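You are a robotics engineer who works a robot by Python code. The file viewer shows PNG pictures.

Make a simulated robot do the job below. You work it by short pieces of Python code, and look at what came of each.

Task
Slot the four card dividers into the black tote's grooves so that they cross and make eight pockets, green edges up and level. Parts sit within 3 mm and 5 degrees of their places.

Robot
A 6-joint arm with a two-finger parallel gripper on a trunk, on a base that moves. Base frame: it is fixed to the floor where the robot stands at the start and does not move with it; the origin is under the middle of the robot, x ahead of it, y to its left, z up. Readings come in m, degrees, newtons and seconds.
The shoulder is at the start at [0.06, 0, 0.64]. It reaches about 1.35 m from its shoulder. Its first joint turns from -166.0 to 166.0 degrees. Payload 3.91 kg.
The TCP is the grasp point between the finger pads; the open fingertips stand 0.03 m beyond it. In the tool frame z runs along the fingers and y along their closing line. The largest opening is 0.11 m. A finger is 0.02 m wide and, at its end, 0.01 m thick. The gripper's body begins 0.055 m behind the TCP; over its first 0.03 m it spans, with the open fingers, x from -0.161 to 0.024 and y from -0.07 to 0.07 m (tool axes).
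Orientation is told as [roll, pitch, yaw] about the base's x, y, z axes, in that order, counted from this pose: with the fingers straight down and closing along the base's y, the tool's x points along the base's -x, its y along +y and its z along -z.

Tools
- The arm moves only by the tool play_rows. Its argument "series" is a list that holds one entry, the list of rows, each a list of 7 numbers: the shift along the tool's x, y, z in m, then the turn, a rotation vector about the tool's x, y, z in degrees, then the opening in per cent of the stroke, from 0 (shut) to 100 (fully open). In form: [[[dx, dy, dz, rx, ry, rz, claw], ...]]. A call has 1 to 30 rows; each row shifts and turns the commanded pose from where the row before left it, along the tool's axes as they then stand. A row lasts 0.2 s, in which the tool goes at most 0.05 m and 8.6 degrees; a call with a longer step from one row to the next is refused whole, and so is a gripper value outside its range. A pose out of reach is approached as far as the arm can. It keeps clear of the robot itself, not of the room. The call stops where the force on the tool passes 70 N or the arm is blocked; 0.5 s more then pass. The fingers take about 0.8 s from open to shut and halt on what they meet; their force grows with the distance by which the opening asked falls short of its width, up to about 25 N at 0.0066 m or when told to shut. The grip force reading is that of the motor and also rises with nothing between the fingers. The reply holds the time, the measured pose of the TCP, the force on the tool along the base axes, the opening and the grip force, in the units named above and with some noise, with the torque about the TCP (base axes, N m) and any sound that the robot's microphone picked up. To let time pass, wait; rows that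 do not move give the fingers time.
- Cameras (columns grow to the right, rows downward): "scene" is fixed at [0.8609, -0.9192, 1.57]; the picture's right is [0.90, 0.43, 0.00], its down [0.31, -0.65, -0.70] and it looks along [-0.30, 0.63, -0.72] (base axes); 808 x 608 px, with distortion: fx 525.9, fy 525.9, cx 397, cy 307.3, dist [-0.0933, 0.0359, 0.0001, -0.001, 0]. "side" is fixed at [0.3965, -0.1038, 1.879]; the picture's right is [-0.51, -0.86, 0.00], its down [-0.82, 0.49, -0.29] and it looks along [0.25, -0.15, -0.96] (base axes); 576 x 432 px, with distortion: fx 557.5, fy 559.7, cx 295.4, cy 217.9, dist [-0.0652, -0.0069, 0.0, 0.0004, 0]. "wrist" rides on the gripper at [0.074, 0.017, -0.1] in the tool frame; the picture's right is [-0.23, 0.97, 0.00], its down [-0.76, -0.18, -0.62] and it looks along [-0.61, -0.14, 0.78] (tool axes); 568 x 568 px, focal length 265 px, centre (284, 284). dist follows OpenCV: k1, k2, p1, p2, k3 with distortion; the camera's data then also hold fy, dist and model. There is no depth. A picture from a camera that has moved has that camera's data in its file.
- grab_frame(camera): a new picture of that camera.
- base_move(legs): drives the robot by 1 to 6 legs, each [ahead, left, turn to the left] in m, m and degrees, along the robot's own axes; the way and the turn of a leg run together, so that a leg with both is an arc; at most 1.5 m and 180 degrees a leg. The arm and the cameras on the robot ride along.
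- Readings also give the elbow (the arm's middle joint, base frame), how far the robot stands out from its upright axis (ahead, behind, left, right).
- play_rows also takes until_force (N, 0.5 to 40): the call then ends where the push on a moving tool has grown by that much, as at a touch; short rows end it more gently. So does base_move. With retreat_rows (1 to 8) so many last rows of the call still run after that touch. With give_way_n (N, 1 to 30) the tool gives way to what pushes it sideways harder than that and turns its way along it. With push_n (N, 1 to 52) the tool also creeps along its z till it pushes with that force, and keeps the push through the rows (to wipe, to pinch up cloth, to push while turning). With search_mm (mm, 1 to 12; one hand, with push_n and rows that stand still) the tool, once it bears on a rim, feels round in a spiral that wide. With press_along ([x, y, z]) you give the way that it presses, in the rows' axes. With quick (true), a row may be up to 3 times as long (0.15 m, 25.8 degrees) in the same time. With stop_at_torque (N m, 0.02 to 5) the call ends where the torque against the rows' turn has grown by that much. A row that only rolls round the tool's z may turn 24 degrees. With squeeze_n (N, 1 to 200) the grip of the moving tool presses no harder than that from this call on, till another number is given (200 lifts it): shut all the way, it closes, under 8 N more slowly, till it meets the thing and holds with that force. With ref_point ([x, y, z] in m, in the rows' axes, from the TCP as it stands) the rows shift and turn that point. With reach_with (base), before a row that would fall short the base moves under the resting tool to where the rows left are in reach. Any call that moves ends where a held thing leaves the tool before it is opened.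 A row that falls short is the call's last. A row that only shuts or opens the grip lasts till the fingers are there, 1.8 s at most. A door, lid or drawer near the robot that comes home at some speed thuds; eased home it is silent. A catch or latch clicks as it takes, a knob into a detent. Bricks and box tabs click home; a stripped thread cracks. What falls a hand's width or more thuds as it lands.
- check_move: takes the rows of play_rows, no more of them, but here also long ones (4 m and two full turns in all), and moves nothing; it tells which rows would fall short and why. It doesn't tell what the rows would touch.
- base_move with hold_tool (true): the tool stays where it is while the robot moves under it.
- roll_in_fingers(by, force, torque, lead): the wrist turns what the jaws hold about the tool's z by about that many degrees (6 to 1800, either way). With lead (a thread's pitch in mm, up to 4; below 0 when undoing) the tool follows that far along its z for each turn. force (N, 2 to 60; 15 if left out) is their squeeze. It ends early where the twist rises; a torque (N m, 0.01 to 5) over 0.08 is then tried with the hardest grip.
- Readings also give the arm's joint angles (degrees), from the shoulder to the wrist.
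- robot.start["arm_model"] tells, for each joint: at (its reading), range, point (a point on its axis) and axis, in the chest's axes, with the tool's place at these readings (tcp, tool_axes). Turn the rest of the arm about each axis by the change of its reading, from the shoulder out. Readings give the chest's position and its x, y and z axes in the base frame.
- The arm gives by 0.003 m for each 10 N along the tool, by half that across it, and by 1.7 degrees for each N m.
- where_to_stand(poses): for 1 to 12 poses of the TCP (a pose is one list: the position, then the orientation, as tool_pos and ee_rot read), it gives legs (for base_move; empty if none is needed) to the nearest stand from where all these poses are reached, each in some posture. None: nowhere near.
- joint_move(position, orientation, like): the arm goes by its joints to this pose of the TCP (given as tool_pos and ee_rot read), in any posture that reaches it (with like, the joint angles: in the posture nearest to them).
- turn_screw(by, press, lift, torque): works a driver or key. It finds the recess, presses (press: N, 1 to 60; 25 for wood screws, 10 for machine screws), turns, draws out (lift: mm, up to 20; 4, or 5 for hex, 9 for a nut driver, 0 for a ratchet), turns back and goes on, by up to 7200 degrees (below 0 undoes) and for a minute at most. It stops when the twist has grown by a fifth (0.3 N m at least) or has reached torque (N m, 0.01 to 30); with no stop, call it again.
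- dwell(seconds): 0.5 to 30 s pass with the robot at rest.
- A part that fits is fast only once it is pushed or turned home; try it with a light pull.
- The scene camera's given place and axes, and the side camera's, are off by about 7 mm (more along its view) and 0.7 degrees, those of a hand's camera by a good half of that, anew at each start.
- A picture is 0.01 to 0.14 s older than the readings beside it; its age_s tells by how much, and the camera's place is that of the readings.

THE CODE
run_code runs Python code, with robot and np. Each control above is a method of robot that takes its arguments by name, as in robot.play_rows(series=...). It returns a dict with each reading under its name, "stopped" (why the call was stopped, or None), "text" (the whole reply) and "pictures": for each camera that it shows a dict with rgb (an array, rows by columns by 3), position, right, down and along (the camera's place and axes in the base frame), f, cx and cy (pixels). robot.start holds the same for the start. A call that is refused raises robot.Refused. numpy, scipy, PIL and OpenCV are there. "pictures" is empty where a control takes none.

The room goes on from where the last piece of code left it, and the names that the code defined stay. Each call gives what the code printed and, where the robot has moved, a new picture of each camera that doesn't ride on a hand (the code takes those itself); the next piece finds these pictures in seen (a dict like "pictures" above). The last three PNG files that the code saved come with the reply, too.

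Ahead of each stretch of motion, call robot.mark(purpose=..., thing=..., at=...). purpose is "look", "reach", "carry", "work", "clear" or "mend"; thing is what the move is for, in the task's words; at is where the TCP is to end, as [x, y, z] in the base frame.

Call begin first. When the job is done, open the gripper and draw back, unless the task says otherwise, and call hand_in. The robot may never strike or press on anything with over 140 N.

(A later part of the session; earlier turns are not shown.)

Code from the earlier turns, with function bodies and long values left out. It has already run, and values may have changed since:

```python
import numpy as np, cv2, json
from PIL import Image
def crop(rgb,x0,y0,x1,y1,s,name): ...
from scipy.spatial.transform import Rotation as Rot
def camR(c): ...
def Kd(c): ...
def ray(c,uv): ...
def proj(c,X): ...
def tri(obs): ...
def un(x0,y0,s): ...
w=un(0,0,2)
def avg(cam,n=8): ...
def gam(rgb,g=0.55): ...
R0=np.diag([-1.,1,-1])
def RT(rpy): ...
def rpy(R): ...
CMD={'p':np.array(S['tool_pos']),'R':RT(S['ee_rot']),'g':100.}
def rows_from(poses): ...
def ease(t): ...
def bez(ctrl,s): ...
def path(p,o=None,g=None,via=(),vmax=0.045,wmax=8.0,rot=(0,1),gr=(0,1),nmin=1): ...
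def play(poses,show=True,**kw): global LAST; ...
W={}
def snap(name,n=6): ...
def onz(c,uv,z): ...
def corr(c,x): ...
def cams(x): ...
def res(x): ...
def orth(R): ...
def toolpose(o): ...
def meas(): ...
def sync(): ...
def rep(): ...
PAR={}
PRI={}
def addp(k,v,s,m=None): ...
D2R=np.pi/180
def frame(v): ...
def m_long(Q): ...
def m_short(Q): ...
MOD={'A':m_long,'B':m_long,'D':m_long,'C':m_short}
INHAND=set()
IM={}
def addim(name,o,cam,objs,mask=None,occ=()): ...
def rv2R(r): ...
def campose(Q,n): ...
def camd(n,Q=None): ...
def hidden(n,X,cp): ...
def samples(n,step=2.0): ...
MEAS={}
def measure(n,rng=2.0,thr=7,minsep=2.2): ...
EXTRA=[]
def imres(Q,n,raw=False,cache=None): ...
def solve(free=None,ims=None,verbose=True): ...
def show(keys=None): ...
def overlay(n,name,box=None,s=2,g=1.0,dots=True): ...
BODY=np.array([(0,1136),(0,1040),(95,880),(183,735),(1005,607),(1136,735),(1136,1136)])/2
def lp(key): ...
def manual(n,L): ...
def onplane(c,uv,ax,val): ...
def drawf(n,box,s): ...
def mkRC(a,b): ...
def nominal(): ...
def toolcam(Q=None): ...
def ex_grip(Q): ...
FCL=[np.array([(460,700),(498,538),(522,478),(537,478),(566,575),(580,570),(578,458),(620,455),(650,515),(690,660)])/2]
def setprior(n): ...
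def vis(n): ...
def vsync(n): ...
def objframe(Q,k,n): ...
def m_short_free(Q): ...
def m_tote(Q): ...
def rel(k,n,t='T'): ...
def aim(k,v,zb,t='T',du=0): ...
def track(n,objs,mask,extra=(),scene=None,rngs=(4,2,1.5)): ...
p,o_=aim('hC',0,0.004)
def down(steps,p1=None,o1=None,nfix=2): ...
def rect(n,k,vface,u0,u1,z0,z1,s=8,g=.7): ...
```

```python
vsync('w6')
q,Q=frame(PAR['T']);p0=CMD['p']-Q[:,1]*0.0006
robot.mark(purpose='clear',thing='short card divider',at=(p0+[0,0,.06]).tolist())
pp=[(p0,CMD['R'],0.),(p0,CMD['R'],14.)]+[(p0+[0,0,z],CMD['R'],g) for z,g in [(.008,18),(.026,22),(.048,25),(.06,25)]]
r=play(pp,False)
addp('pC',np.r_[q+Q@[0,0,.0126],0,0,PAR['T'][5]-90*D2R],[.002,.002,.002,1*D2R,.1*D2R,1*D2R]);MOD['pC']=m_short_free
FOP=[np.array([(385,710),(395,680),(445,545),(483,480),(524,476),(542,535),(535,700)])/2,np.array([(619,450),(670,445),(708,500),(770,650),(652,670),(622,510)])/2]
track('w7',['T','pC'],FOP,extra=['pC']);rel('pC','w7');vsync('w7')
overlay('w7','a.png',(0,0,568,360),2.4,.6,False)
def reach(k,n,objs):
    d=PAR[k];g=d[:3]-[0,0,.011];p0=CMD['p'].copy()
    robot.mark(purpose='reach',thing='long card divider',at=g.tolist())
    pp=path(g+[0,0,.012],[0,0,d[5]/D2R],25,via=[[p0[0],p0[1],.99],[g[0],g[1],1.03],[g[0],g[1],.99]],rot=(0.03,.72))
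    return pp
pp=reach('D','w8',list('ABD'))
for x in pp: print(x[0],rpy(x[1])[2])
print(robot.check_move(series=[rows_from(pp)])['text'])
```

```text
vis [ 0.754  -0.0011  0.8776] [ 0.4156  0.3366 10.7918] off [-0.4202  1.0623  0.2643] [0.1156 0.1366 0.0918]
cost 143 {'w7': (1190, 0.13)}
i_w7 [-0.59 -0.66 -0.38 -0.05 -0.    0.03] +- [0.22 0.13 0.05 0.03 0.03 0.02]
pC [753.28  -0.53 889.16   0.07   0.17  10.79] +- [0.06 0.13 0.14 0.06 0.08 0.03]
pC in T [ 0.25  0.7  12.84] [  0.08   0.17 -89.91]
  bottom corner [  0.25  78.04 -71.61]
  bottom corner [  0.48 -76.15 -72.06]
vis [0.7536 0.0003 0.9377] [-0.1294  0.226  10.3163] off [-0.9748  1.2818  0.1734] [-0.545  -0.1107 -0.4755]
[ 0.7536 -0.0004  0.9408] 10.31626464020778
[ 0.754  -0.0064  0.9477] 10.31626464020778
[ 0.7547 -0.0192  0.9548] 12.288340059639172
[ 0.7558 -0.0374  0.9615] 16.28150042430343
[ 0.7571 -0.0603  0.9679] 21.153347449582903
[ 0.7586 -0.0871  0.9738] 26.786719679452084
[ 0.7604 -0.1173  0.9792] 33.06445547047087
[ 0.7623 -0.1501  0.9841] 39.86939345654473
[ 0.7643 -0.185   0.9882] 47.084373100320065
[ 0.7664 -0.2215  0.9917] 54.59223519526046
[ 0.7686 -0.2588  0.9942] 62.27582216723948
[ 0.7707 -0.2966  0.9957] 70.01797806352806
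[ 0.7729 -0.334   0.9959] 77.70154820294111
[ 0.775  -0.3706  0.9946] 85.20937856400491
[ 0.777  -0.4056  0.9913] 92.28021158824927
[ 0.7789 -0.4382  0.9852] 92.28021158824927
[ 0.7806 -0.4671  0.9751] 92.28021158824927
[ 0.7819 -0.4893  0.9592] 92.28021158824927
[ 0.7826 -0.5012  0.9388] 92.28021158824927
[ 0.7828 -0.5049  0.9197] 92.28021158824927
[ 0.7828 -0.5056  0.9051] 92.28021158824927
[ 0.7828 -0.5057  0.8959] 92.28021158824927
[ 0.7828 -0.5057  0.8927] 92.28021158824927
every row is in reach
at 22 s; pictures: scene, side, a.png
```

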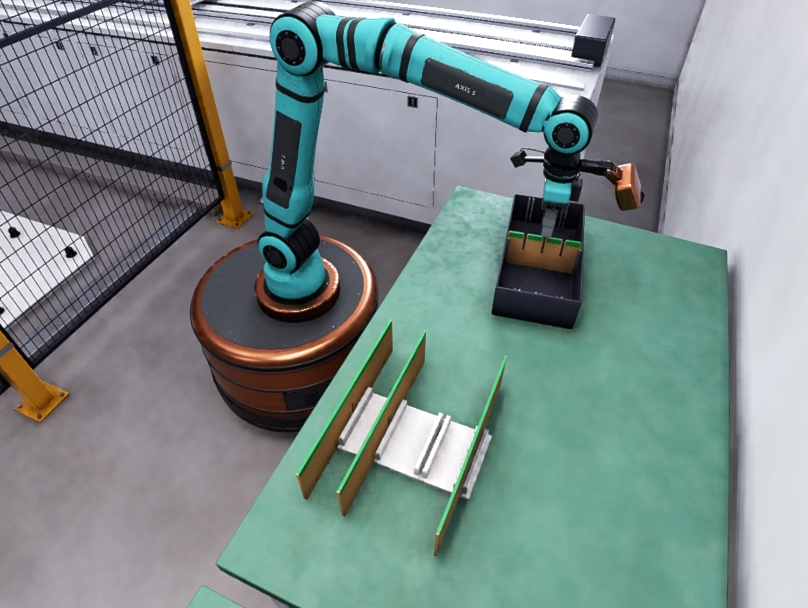

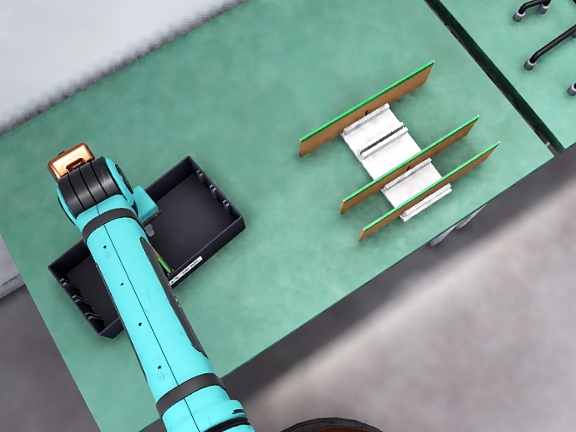

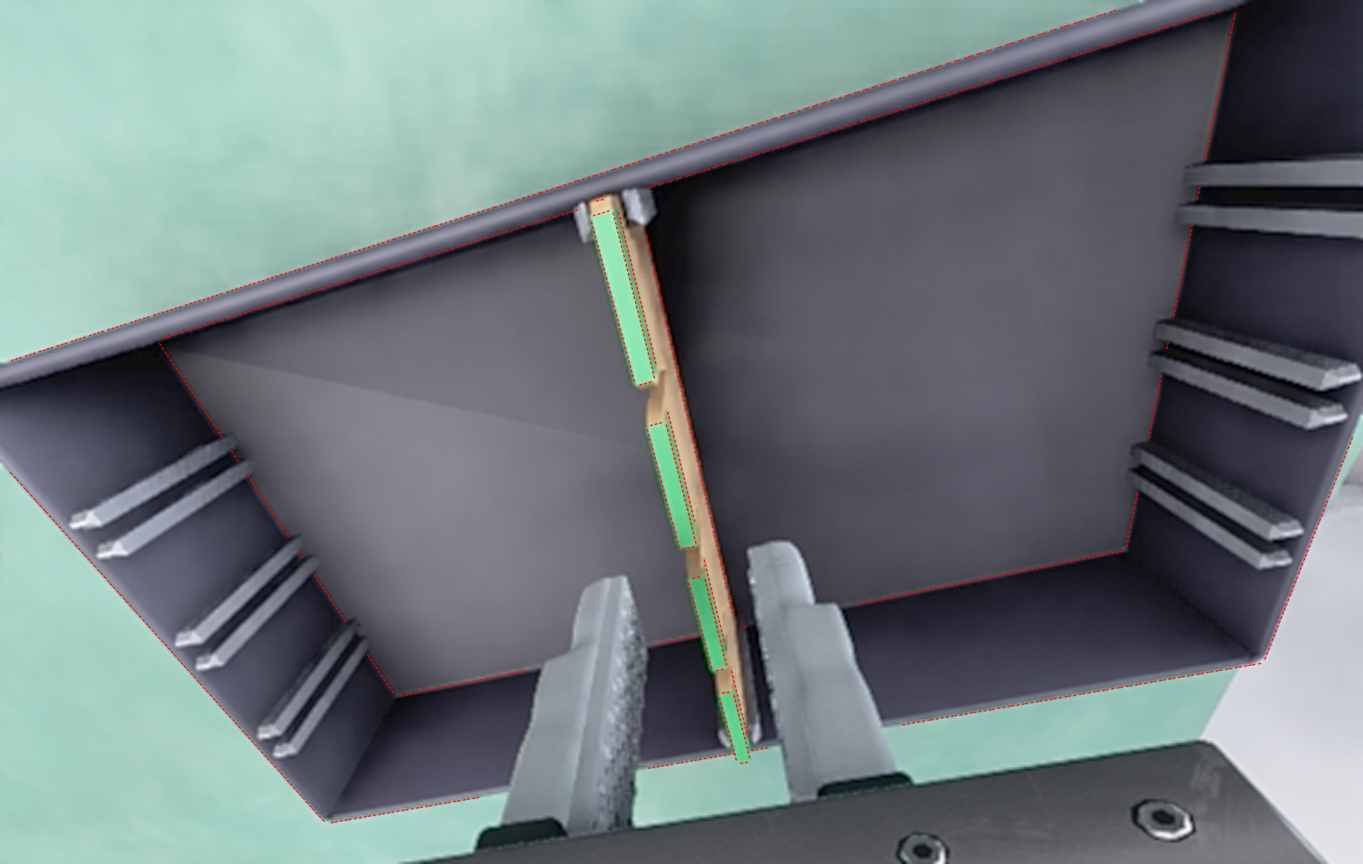

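```python
r=play(pp);snap('w8')
crop(W['w8']['rgb'],0,0,568,400,2,'a.png')
q,Q=frame(PAR['C']);Q=Rot.from_euler('z',PAR['C'][5]).as_matrix();H=PAR['H'][0]
for n,L in [('w1',[(417,246),(740,152),(906,104),(512,475),(735,428),(820,409)]),('w2',[(328,288),(800,152),(772,520)])]:
    for uv in L: print('plate',n,Q.T@(onz(camd(n),w(*uv),q[2]-H)-q)*1000)
for n,L in [('w2',[(314,321),(345,310),(793,186),(823,179),(806,538),(785,541),(612,572),(630,569)])]:
    for uv in L: print('rail',n,Q.T@(onz(camd(n),w(*uv),q[2]-H+.02)-q)*1000)
```

```text
t: 28.0
tool_pos: [0.7869, -0.5053, 0.8901]
ee_rot: [0.4, -0.2, 92.4]
force: [0.6, -0.3, -0.3]
torque: [-0.03, 0.01, -0.02]
width: 0.0276
grasp_force: 0.2
joint angles: [34.9, 29.5, 0.0, 68.7, -0.1, 81.9, -127.3]
elbow: [0.3324, -0.1891, 1.1332]
joints allow a turn about the tool's z of: [300.0, -40.0]
robot x, y, heading: [-0.0026, -0.002, -0.1]
stands out: [0.849, 0.305, 0.305, 0.608]
chest position: [0.0628, -0.0014, 0.6382]
chest axes: [[1.0, 0.0, -0.0046], [0.0, 1.0, 0.0025], [0.0046, -0.0025, 1.0]]
cmd [ 0.7828 -0.5057  0.8927] [ 0.      0.     92.2802]
plate w1 [-59.8932 -63.6908 -84.6751]
plate w1 [-60.1173  78.183  -84.6751]
plate w1 [-60.1209 142.1206 -84.6751]
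plate w1 [ 59.6431 -56.0804 -84.6751]
plate w1 [ 60.5413  71.1572 -84.6751]
plate w1 [ 60.234  115.9126 -84.6751]
plate w2 [-59.735  -62.292  -84.6751]
plate w2 [-60.1437  77.7059 -84.6751]
plate w2 [ 59.3777  70.5481 -84.6751]
rail w2 [-54.8069 -61.6063 -64.6751]
rail w2 [-55.3879 -51.6647 -64.6751]
rail w2 [-55.4476  69.5778 -64.6751]
rail w2 [-55.1826  76.692  -64.6751]
rail w2 [ 55.5555  76.9631 -64.6751]
rail w2 [ 55.1609  69.3994 -64.6751]
rail w2 [ 54.8555   3.9215 -64.6751]
rail w2 [ 54.9997  11.002  -64.6751]
at 28 s; pictures: scene, side, a.png
```

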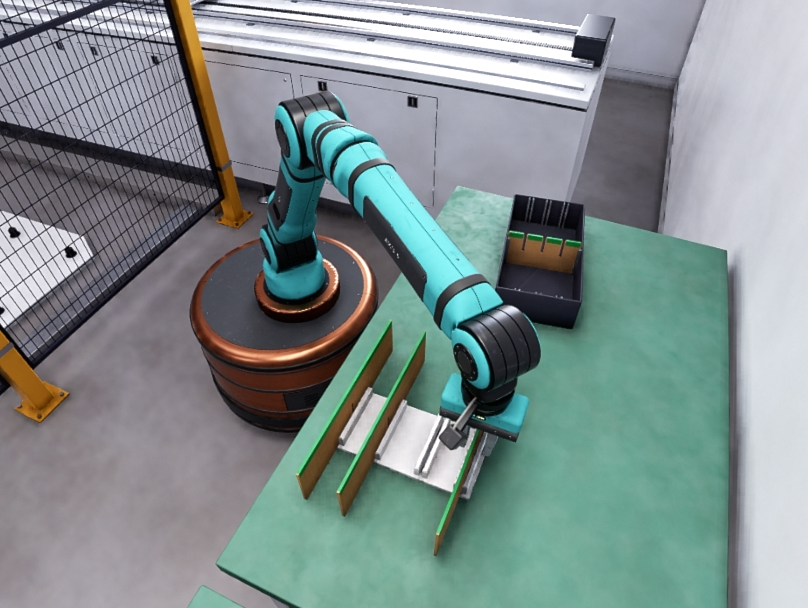

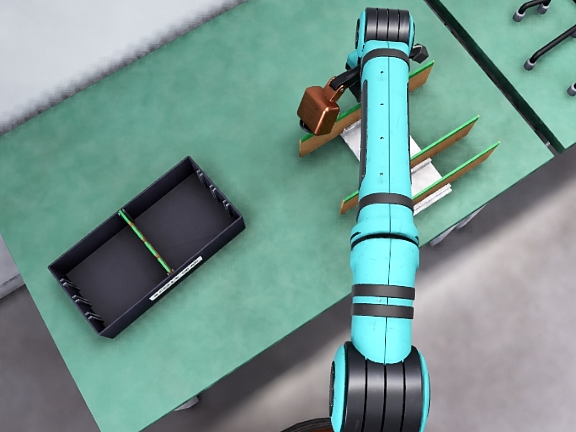

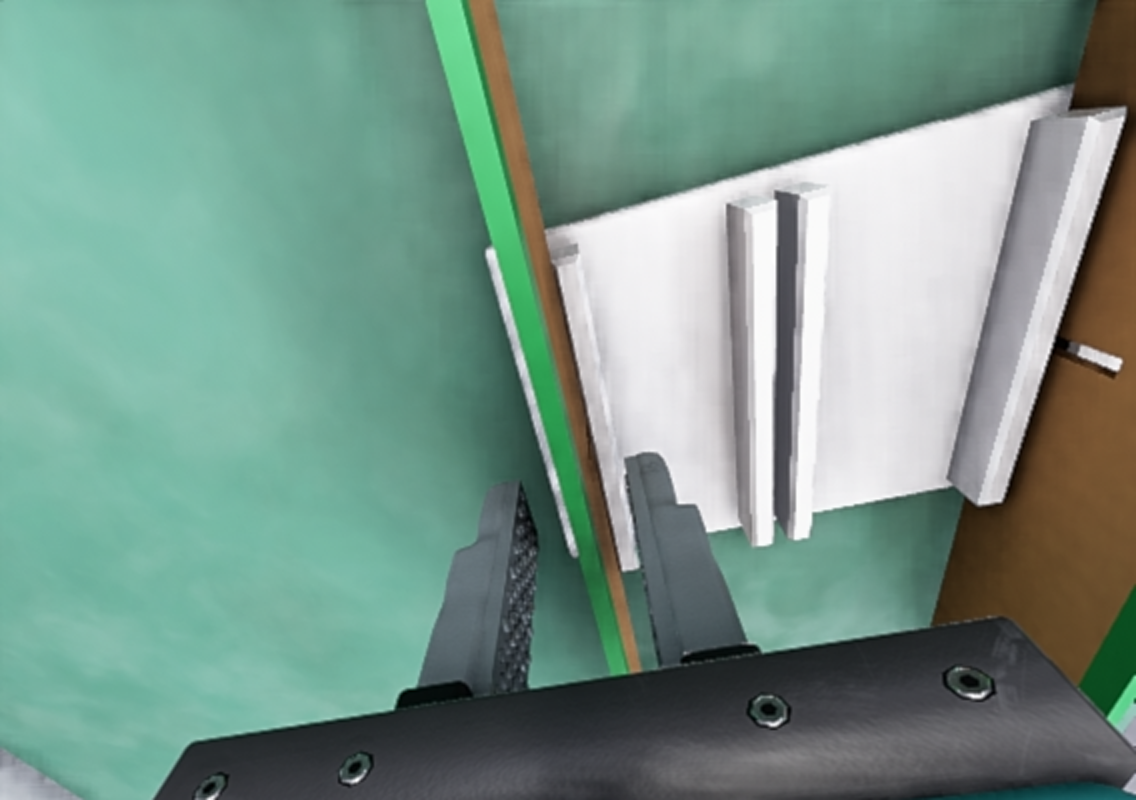

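```python
addp('tc',0.004,.0001)
def m_long(Q,free=False):
    L,t,H,gb,sw,ch,sd,tc=[Q[k][0] for k in ['Ll','th','H','gb','sw','ch','sd','tc']];E=[];h=L/2
    for s in (-1,1):
        v=s*t/2;c=s*tc/2
        E+=[[(-h+ch,v,0),(h-ch,v,0)],[(-h+ch,v,-gb),(h-ch,v,-gb)],[(-h+.004,c,-H),(-.008 if free else -.065,c,-H)],[(.008 if free else .065,c,-H),(h-.004,c,-H)],[(-h,c,-.003),(-h,c,-H+.004)],[(h,c,-.003),(h,c,-H+.004)]]
        E+=[[(q*sw/2,c,-.044),(q*sw/2,c,-.075 if free else -.06)] for q in (-1,1)]
    return np.array(E),[((-h,-tc/2,-H),(h,tc/2,0)),((-h+ch,-t/2,-gb),(h-ch,t/2,0))]
def m_long_free(Q): return m_long(Q,True)
def m_short(Q,free=False):
    L,t,H,gb,sw,ch,sp,gw,sd,tc=[Q[k][0] for k in ['Ls','th','H','gb','sw','ch','sp','gw','sd','tc']];E=[];h=L/2;B=[((-h,-tc/2,-H),(h,tc/2,-sd)),((-h,-tc/2,-H),(-h+ch,tc/2,0)),((h-ch,-tc/2,-H),(h,tc/2,0))]
    for u0,u1 in [(-h+ch,-sp-gw/2),(-sp+gw/2,-gw/2),(gw/2,sp-gw/2),(sp+gw/2,h-ch)]:
        for s in (-1,1):
            v=s*t/2;E+=[[(u0,v,0),(u1,v,0)],[(u0,v,-gb),(u1,v,-gb)]]
        E+=[[(u0,-t/2,0),(u0,t/2,0)],[(u1,-t/2,0),(u1,t/2,0)]];B+=[((u0,-t/2,-gb),(u1,t/2,0)),((u0,-tc/2,-H),(u1,tc/2,0))]
    for s in (-1,1):
        v=s*tc/2;m=0 if free else .065;E+=[[(-h+.004,v,-H),(-m,v,-H)],[(m,v,-H),(h-.004,v,-H)],[(-h,v,-.012),(-h,v,-H+.004)],[(h,v,-.012),(h,v,-H+.004)]]
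    return np.array(E),B
def m_short_free(Q): return m_short(Q,True)
addp('R',np.r_[PAR['C'][:3]-[0,0,PAR['H'][0]],0,0,PAR['C'][5]],[.003,.003,.003,.03*D2R,.03*D2R,.5*D2R]);addp('Rw',.12,.001);addp('Rl',.11,.001)
RV=[-.065,0,.08,.145]
def m_rack(Q):
    a,b=Q['Rw'][0]/2,Q['Rl'][0]/2;E=[[(s*a,-.078,0),(s*a,.158,0)] for s in (-1,1)];B=[((-a,-.08,-.006),(a,.16,0))]
    for v in RV:
        for s in (-1,1):
            lo,hi=sorted([v+s*.003,v+s*.011]);B.append(((-b,lo,0),(b,hi,.02)));E.append([(b,lo,.02),(b,hi,.02)])
    return np.array(E),B
MOD.update(A=m_long,B=m_long,D=m_long,C=m_short,hC=m_short_free,pC=m_short_free,R=m_rack)
EXTRA.append(lambda Q:np.r_[(Q['R'][2]+Q['H'][0]-Q['zr'][0])/.0001,(frame(Q['R'])[1].T@(Q['C'][:3]-Q['R'][:3]))[1]/.0002,(Q['pC'][2]-Q['H'][0]-(Q['T'][2]-Q['Th'][0]+Q['tf'][0]))/.0002])
PRI['pC'][1][4]=.02*D2R
for n in ('w1','w2','w3'): IM[n]['objs'].append('R')
for n in IM: measure(n,1.5)
solve(['R','Rw','Rl','sw'],['w1','w2','w3'])
track('w8',['R','B','D'],FOP,rngs=(5,3,2,1.5))
for it in range(2):
    for n in IM: measure(n,1.5)
    solve()
show([k for k in PAR if k[:2]!='i_']);rel('pC','w7')
for k in 'ABCD': print(k,frame(PAR['R'])[1].T@(PAR[k][:3]-PAR['R'][:3])*1000)
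p,R=vis('w8');print(p,rpy(R),(R@R0).T@(PAR['D'][:3]-p)*1000)
overlay('w8','a.png',(0,0,568,360),2.4,.8,False)
```

```text
cost 495 {'w1': (1847, 0.14), 'w2': (1658, 0.11), 'w3': (1224, 0.12)}
cost 102 {'w8': (767, 0.2)}
i_w8 [-0.44 -0.01  0.45 -0.01 -0.03  0.1 ] +- [0.08 0.13 0.09 0.03 0.03 0.03]
cost 1313 {'sc0': (995, 0.14), 'sd0': (732, 0.09), 'w0': (269, 0.08), 'w1': (1845, 0.14), 'w2': (1706, 0.1), 'w3': (1233, 0.1), 'w4': (1297, 0.1), 'sc4': (256, 0.14), 'w5': (1236, 0.1), 'w6': (976, 0.12), 'w7': (1194, 0.12), 'w8': (767, 0.15)}
cost 1345 {'sc0': (1003, 0.15), 'sd0': (740, 0.09), 'w0': (269, 0.08), 'w1': (1842, 0.14), 'w2': (1706, 0.1), 'w3': (1234, 0.1), 'w4': (1300, 0.1), 'sc4': (255, 0.14), 'w5': (1235, 0.1), 'w6': (982, 0.12), 'w7': (1196, 0.12), 'w8': (774, 0.15)}
c_scene [ 1.98 -6.82  0.53 -0.   -0.61  0.3 ] +- [0.8  0.96 1.22 0.04 0.05 0.05]
c_side [-1.54  2.62 14.    0.2   0.3   0.03] +- [1.57 1.41 1.42 0.07 0.08 0.05]
c_wrist [-3.49 -1.7  -0.56  0.5   0.02  0.05] +- [0.12 0.59 0.84 0.03 0.04 0.04]
Ll [320.77] +- [0.4]
Ls [154.06] +- [0.2]
th [4.44] +- [0.01]
H [84.82] +- [0.12]
gb [11.82] +- [0.03]
sp [40.] +- [0.06]
gw [8.74] +- [0.03]
sw [5.05] +- [0.04]
ch [2.05] +- [0.03]
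sd [40.] +- [4.]
A [ 573.38 -513.61  891.6     0.07    0.01   92.26] +- [0.39 0.44 0.95 0.06 0.02 0.05]
B [ 638.3  -511.02  891.78    0.02    0.01   92.26] +- [0.36 0.42 0.95 0.04 0.02 0.05]
C [ 718.13 -507.66  891.75   -0.03    0.     92.24] +- [0.33 0.4  0.95 0.05 0.02 0.05]
D [ 783.12 -505.37  891.66   -0.04   -0.     92.26] +- [0.33 0.4  0.95 0.04 0.02 0.05]
zr [891.71] +- [0.95]
fing [10.36 28.99  0.44] +- [0.23 0.99 0.25]
T [754.29  -0.71 876.57  -0.01   0.01 100.69] +- [0.41 0.33 0.94 0.03 0.02 0.05]
Tl [330.12] +- [0.36]
Tw [163.27] +- [0.19]
Th [76.51] +- [0.24]
tw [3.76] +- [0.04]
tf [4.25] +- [0.25]
rg [6.] +- [2.]
rt [3.] +- [1.]
rd [8.] +- [2.]
hC [-0.59 -0.3  11.44  0.1  -0.16  0.01] +- [0.35 0.12 0.93 0.04 0.06 0.06]
pC [753.65  -0.57 889.14   0.19   0.    10.79] +- [0.42 0.34 0.95 0.06 0.02 0.06]
tc [4.08] +- [0.07]
R [ 718.15 -508.37  806.93    0.     -0.     92.24] +- [0.39 0.41 0.96 0.03 0.03 0.06]
Rw [119.44] +- [0.16]
Rl [111.49] +- [0.2]
pC in T [ 0.25  0.6  12.57] [  0.2    0.01 -89.9 ]
  bottom corner [  0.41  77.65 -72.24]
  bottom corner [  0.68 -76.41 -72.27]
A [  0.4195 144.8674  84.6625]
B [ 0.4785 79.8959 84.8484]
C [ 0.7111 -0.0012 84.8204]
D [  0.465  -65.0345  84.7344]
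[ 0.7852 -0.5056  0.8906] [ 0.3842 -0.1919 92.4389] [0.3431 2.0855 1.0723]
at 28 s; pictures: a.png
```

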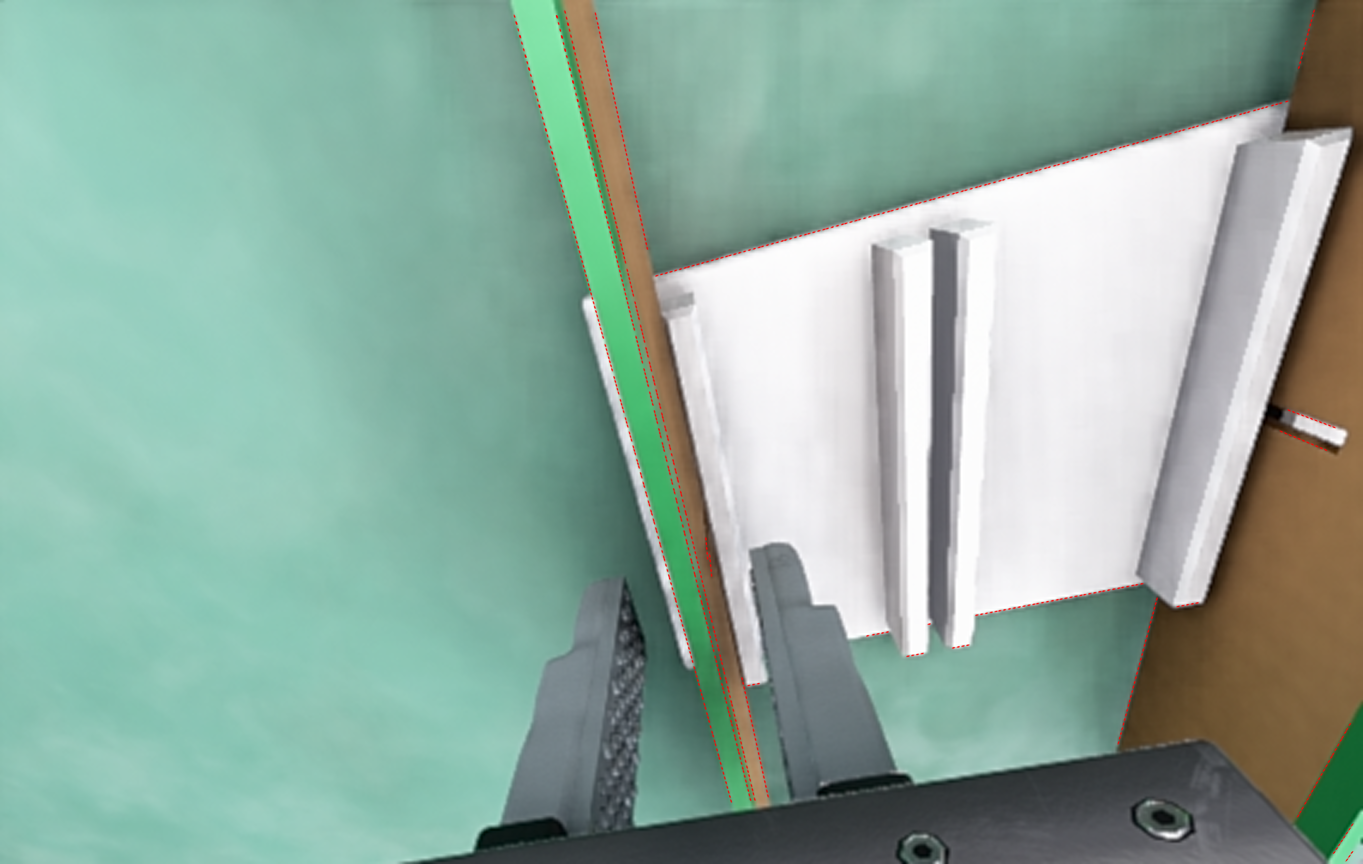

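```python
def grasp(k,n0,n1,objs):
    vsync(n0);q,Q=frame(PAR[k]);g=q+Q@[0,.0003,-.011]
    robot.mark(purpose='reach',thing='long card divider',at=g.tolist())
    pp=path(g,[0,0,PAR[k][5]/D2R],14,nmin=3);pp+=[(pp[-1][0],pp[-1][1],0.)]
    play(pp)
    h='h'+k;addp(h,[0,-.0003,.011,.1*D2R,0,0],[.002,.0003,.002,.2*D2R,.5*D2R,.1*D2R]);MOD[h]=m_long_free;INHAND.add(h)
    snap(n1);addim(n1,W[n1],'wrist',objs,[BODY]+FCL,occ=[h]);setprior(n1);PAR['i_'+n1]=PRI['i_'+n1][0].copy()
    for rng in (5,3,2,1.5): measure(n1,rng);solve(['i_'+n1],[n1],rng==1.5)
    show(['i_'+n1])
    p,R=vis(n1);Ry=R@R0;v=np.r_[Ry.T@(q-p),Rot.from_matrix(Ry.T@Q).as_euler('xyz')];print('in hand from rack',v[:3]*1000,v[3:]/D2R)
    for i in (0,2,4): PAR[h][i]=v[i];PRI[h][0][i]=v[i]
    def link(Q_):
        a,A=objframe(Q_,h,n1);b,B=frame(Q_[k]);d=B.T@(a-b)
        return np.array([d[0]/.0002,d[2]/.0002,(B.T@A)[2,0]/(.05*D2R)])
    EXTRA.append(link)
    overlay(n1,'a.png',(0,0,568,360),2.4,.8,False)
grasp('D','w8','w9',['R','B'])
```

```text
vis [ 0.7852 -0.5056  0.8906] [ 0.3842 -0.1919 92.4389] off [ 2.3934  0.0312 -2.0988] [ 0.3842 -0.1919  0.1587]
t: 29.5
tool_pos: [0.784, -0.506, 0.8798]
ee_rot: [0.2, -0.1, 92.4]
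force: [0.8, -0.2, 0.0]
torque: [0.0, 0.02, 0.04]
width: 0.0036
grasp_force: 25.1
joint angles: [35.0, 29.2, 0.0, 70.3, 0.0, 80.3, -127.4]
elbow: [0.3299, -0.1925, 1.1381]
joints allow a turn about the tool's z of: [300.0, -40.0]
robot x, y, heading: [-0.0026, -0.002, -0.1]
stands out: [0.846, 0.305, 0.305, 0.607]
chest position: [0.0628, -0.0014, 0.6382]
chest axes: [[1.0, 0.0, -0.0046], [0.0, 1.0, 0.0025], [0.0046, -0.0025, 1.0]]
cmd [ 0.7828 -0.5054  0.8807] [-0.      0.     92.2606]
cost 43 {'w9': (288, 0.17)}
i_w9 [-1.45 -0.65 -0.09 -0.16 -0.    0.1 ] +- [0.19 0.19 0.12 0.04 0.04 0.04]
in hand from rack [-0.4712 -0.3923 11.289 ] [-0.1161  0.0191 -0.2028]
at 30 s; pictures: scene, side, a.png
```

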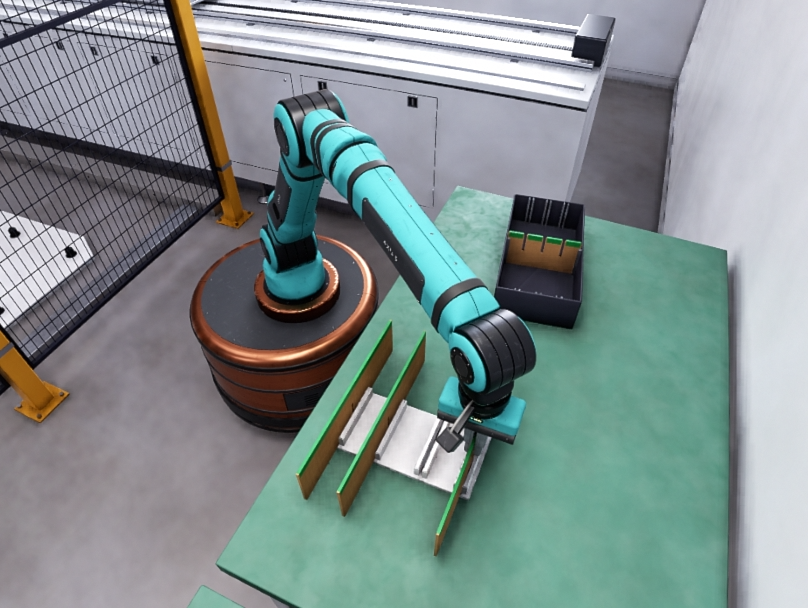

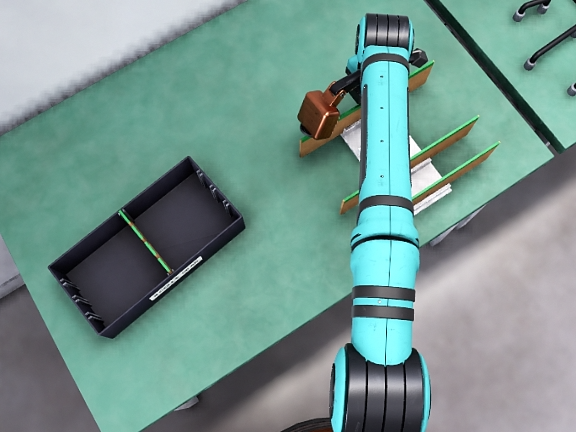

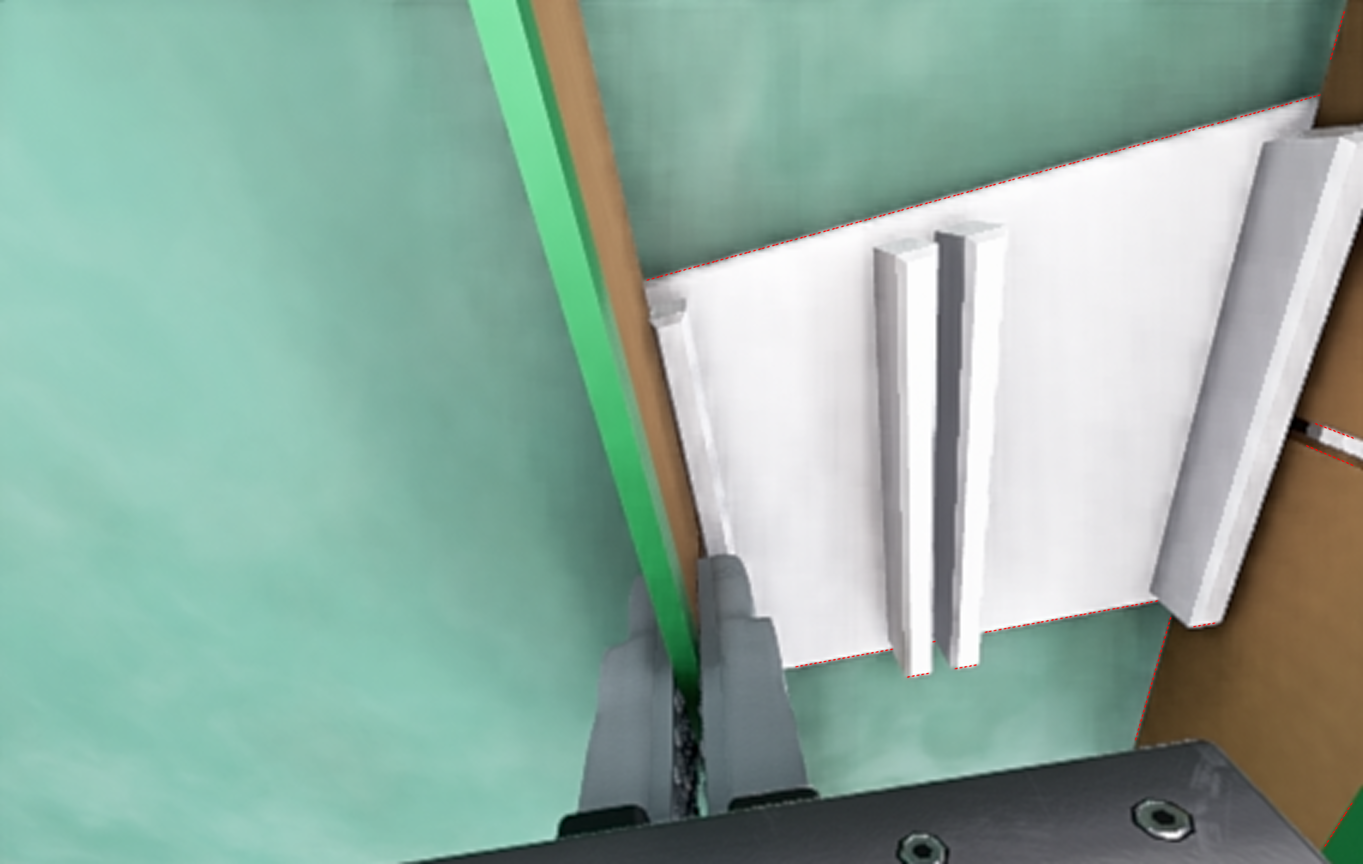

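```python
def carry(k,n0,v):
    vsync(n0);p0=CMD['p'].copy();p,o_=aim('h'+k,v,0.032)
    robot.mark(purpose='carry',thing='long card divider',at=aim('h'+k,v,-0.0722)[0].tolist())
    pp=path(p,o_,via=[[p0[0],p0[1],1.0],[p0[0],p0[1],1.04],[p[0],p[1],1.02]],rot=(.15,.95))
    print([(round(x[0][1],3),round(x[0][2],3)) for x in pp])
    t=robot.check_move(series=[rows_from(pp)])['text'];assert t.startswith('every'),t
    assert all(x[0][2]>.975 for x in pp if x[0][1]>-.37)
    play(pp)
carry('D','w9',-0.0397)
track('w10',['T','pC','hD'],FCL,rngs=(5,3,2,1.5));rel('hD','w10')
overlay('w10','a.png',(0,0,568,360),2.4,.6,False)
sc10=avg('scene');sc10['hand']='w10';addim('sc10',sc10,'scene',['hD'],occ=['T']);MEAS['sc10']={}
sd10=avg('side');sd10['hand']='w10';addim('sd10',sd10,'side',['hD'],occ=['T']);MEAS['sd10']={}
overlay('sc10','b.png',(490,150,610,335),6,.7,False);overlay('sd10','c.png',(20,120,255,345),5,.7,False)
```

```text
vis [ 0.7827 -0.5049  0.8804] [ 0.0765 -0.0206 92.4634] off [-0.1352  0.4686 -0.2881] [ 0.0765 -0.0206  0.2028]
[(np.float64(-0.505), np.float64(0.885)), (np.float64(-0.505), np.float64(0.897)), (np.float64(-0.504), np.float64(0.917)), (np.float64(-0.499), np.float64(0.942)), (np.float64(-0.482), np.float64(0.968)), (np.float64(-0.453), np.float64(0.988)), (np.float64(-0.415), np.float64(1.0)), (np.float64(-0.374), np.float64(1.008)), (np.float64(-0.331), np.float64(1.013)), (np.float64(-0.286), np.float64(1.015)), (np.float64(-0.241), np.float64(1.015)), (np.float64(-0.198), np.float64(1.015)), (np.float64(-0.156), np.float64(1.013)), (np.float64(-0.116), np.float64(1.01)), (np.float64(-0.081), np.float64(1.006)), (np.float64(-0.05), np.float64(1.002)), (np.float64(-0.024), np.float64(0.997)), (np.float64(-0.006), np.float64(0.992)), (np.float64(0.005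), np.float64(0.986)), (np.float64(0.007), np.float64(0.982))]
t: 34.7
tool_pos: [0.7957, 0.0066, 0.9813]
ee_rot: [-0.4, 0.3, 100.4]
force: [0.7, 0.0, 0.9]
torque: [-0.01, -0.01, -0.02]
width: 0.0036
grasp_force: 24.5
joint angles: [-0.5, 13.2, 0.0, 83.3, -0.1, 82.8, -99.8]
elbow: [0.2391, 0.0022, 1.2079]
joints allow a turn about the tool's z of: [270.0, -70.0]
robot x, y, heading: [-0.0026, -0.002, -0.1]
stands out: [0.855, 0.305, 0.305, 0.305]
chest position: [0.0638, -0.0005, 0.6399]
chest axes: [[1.0, 0.0, -0.0042], [0.0, 1.0, 0.0], [0.0042, 0.0, 1.0]]
cmd [0.7929 0.0071 0.9821] [ -0.107   -0.0047 100.6887]
cost 182 {'w10': (1132, 0.18)}
i_w10 [-0.58 -0.02  0.68  0.02  0.1   0.06] +- [0.19 0.13 0.15 0.04 0.05 0.03]
hD in T [ -0.59 -41.31 117.22] [-0.23  0.2  -0.17]
  bottom corner [-161.28  -41.18   32.96]
  bottom corner [159.49 -42.11  31.83]
at 35 s; pictures: scene, side, a.png, b.png, c.png
```

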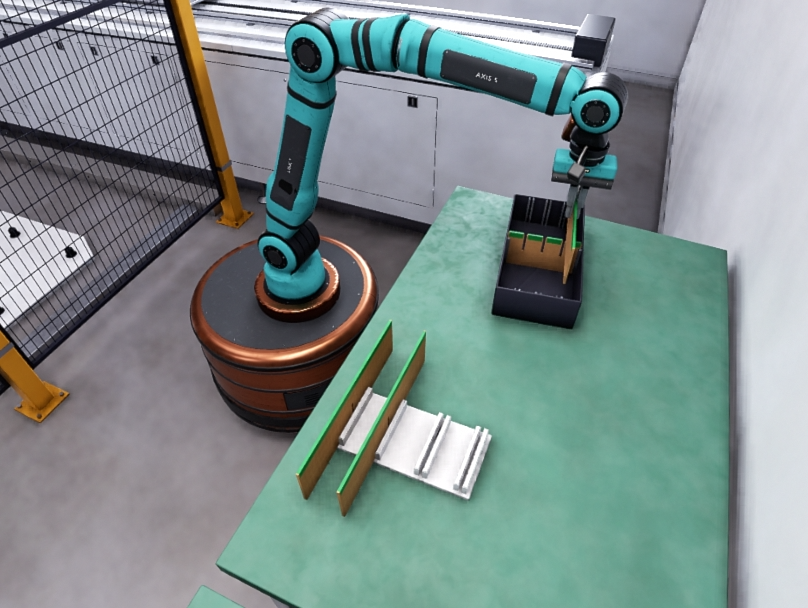

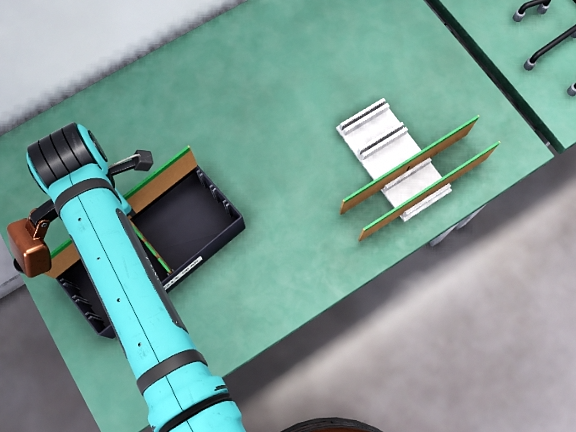

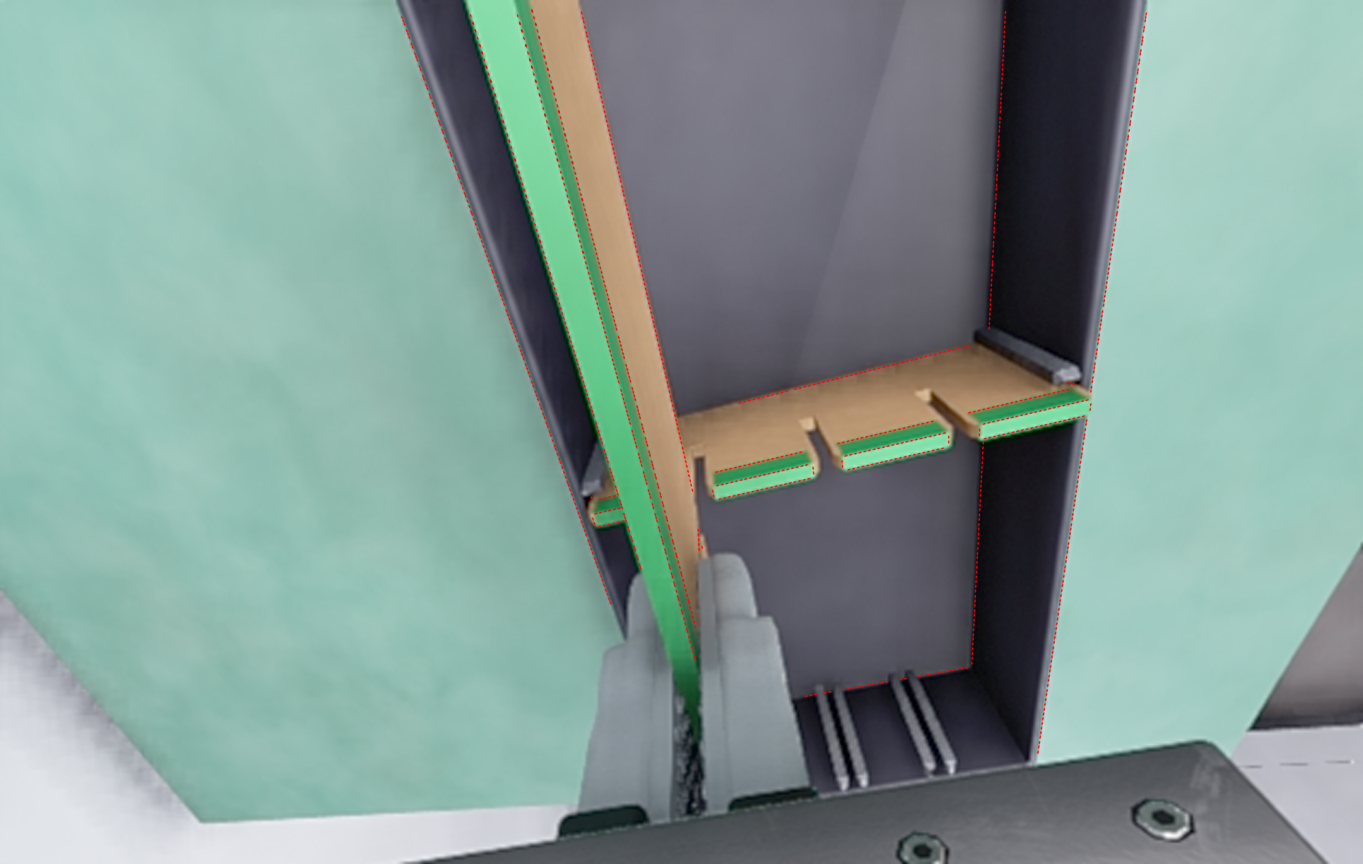

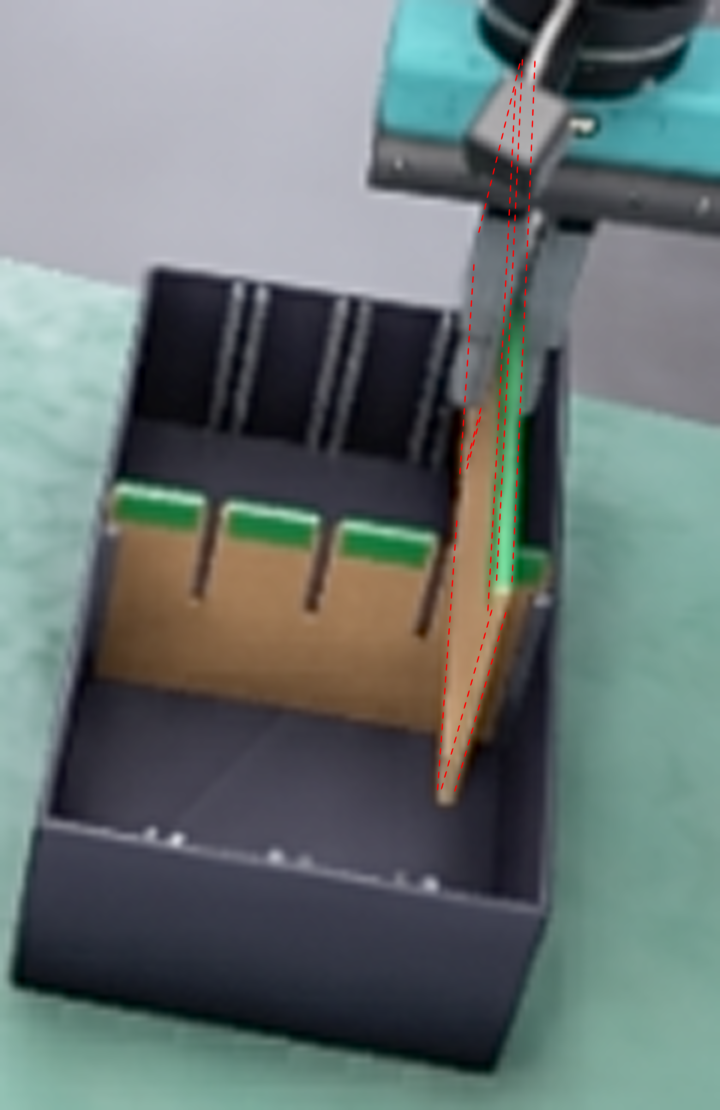

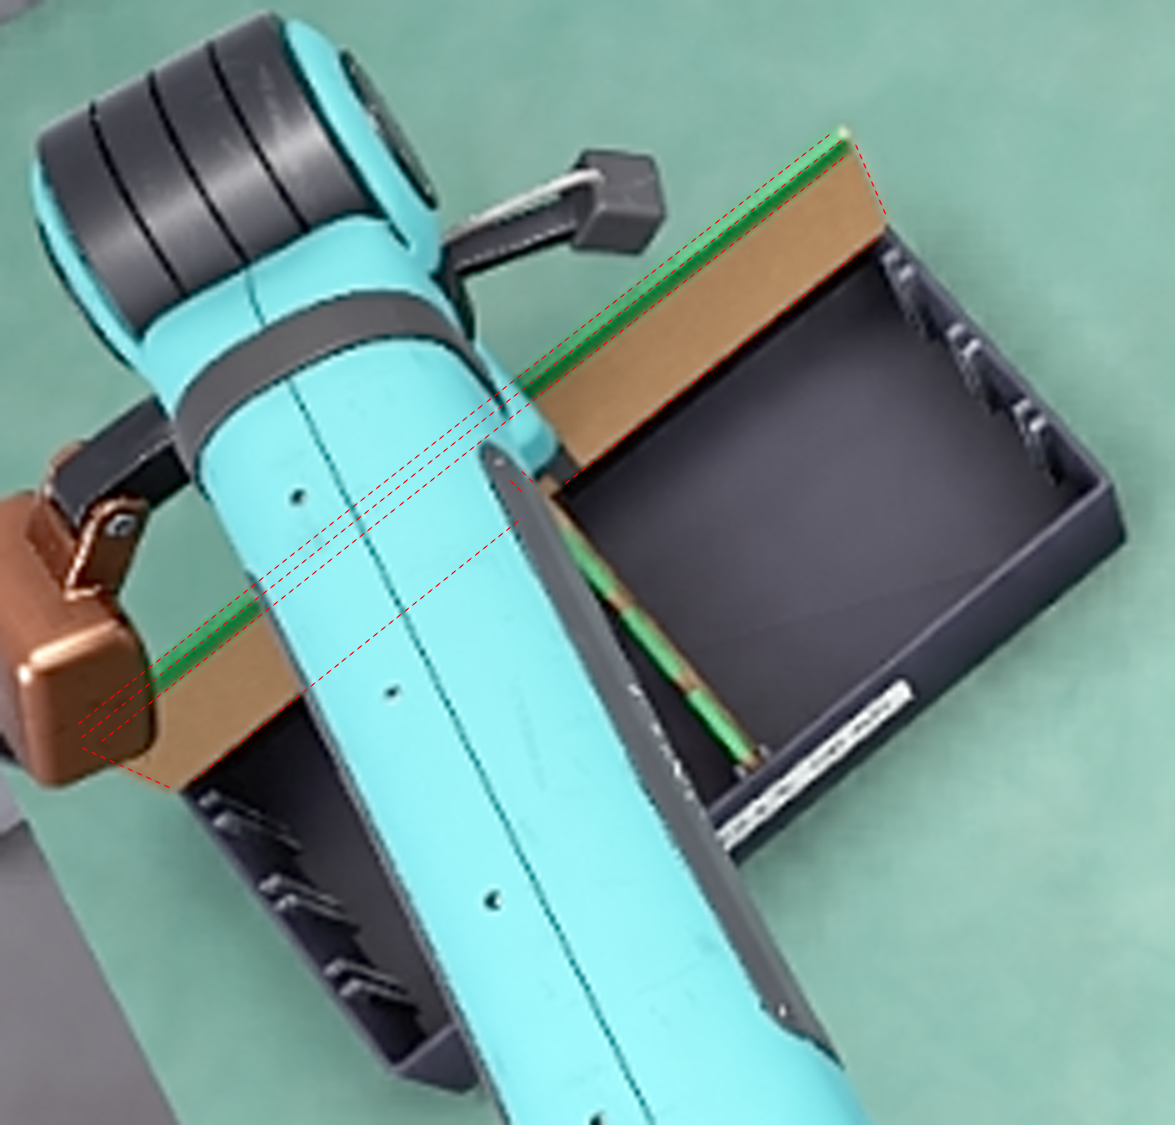

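```python
def setmask(n,polys):
    m=IM[n]['mask'];m[:]=0
    for pl in polys: cv2.fillPoly(m,[np.array(pl).round().astype(np.int32)],1)
setmask('sc10',[[(540,140),(620,140),(620,222),(540,222)]])
u_=un(20,120,5)
setmask('sd10',[[u_(*q) for q in [(200,530),(500,330),(600,480),(700,700),(320,800)]],[u_(*q) for q in [(0,500),(150,600),(175,750),(40,810),(0,800)]]])
for it in range(2):
    for n in IM: measure(n,1.5)
    solve()
show(['c_wrist','T','Tl','Tw','tw','Ll','hD','pC']);rel('hD','w10');rel('pC','w10')
def rectwall(n,su,s=7):
    p,R=frame(PAR['T']);V,Z=np.meshgrid(np.arange(-80,80,1/s)+.5/s,np.arange(2,-30,-1/s))
    X=np.stack([0*V+su*(PAR['Tl'][0]/2-PAR['tw'][0]-.007)*1000,V,Z],-1).reshape(-1,3)/1000@R.T+p;uv=proj(camd(n),X).reshape(*V.shape,2).astype(np.float32)
    im=cv2.remap(gam(IM[n]['rgbf'],.55),uv[...,0],uv[...,1],cv2.INTER_CUBIC)
    for v in (-42,-38,-2,2,38,42): cv2.line(im,(int((v+80)*s),0),(int((v+80)*s),im.shape[0]),(255,0,0),1)
    return im
Image.fromarray(np.vstack([rectwall('w4',1),rectwall('w4',-1),rectwall('w7',-1),rectwall('w10',1)])).save('a.png')
```

```text
cost 1576 {'sc0': (1006, 0.15), 'sd0': (740, 0.1), 'w0': (269, 0.07), 'w1': (1844, 0.14), 'w2': (1705, 0.1), 'w3': (1237, 0.1), 'w4': (1299, 0.1), 'sc4': (256, 0.14), 'w5': (1235, 0.1), 'w6': (980, 0.12), 'w7': (1198, 0.13), 'w8': (772, 0.14), 'w9': (288, 0.16), 'w10': (1131, 0.14), 'sc10': (49, 0.11), 'sd10': (201, 0.06)}
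cost 1573 {'sc0': (1005, 0.15), 'sd0': (744, 0.09), 'w0': (269, 0.08), 'w1': (1844, 0.14), 'w2': (1706, 0.1), 'w3': (1234, 0.1), 'w4': (1298, 0.1), 'sc4': (253, 0.14), 'w5': (1234, 0.1), 'w6': (983, 0.12), 'w7': (1190, 0.12), 'w8': (769, 0.14), 'w9': (288, 0.17), 'w10': (1160, 0.14), 'sc10': (49, 0.11), 'sd10': (201, 0.06)}
c_wrist [-3.5  -1.7  -0.36  0.48  0.03  0.06] +- [0.11 0.54 0.73 0.03 0.03 0.04]
T [754.43  -0.91 876.54  -0.03   0.01 100.67] +- [0.33 0.3  0.86 0.03 0.02 0.04]
Tl [329.93] +- [0.32]
Tw [163.12] +- [0.16]
tw [3.78] +- [0.04]
Ll [320.74] +- [0.35]
hD [ 0.04 -0.34 11.37  0.02 -0.02 -0.02] +- [0.34 0.11 0.85 0.05 0.06 0.05]
pC [753.66  -0.62 889.42   0.05   0.01  10.76] +- [0.33 0.3  0.86 0.05 0.02 0.05]
hD in T [  0.21 -41.27 117.31] [-0.31  0.24 -0.17]
  bottom corner [-160.51  -41.23   33.2 ]
  bottom corner [160.23 -42.21  31.89]
pC in T [ 0.43  0.7  12.88] [  0.05   0.04 -89.9 ]
  bottom corner [  0.38  77.72 -71.83]
  bottom corner [  0.64 -76.2  -71.94]
at 35 s; pictures: a.png
```

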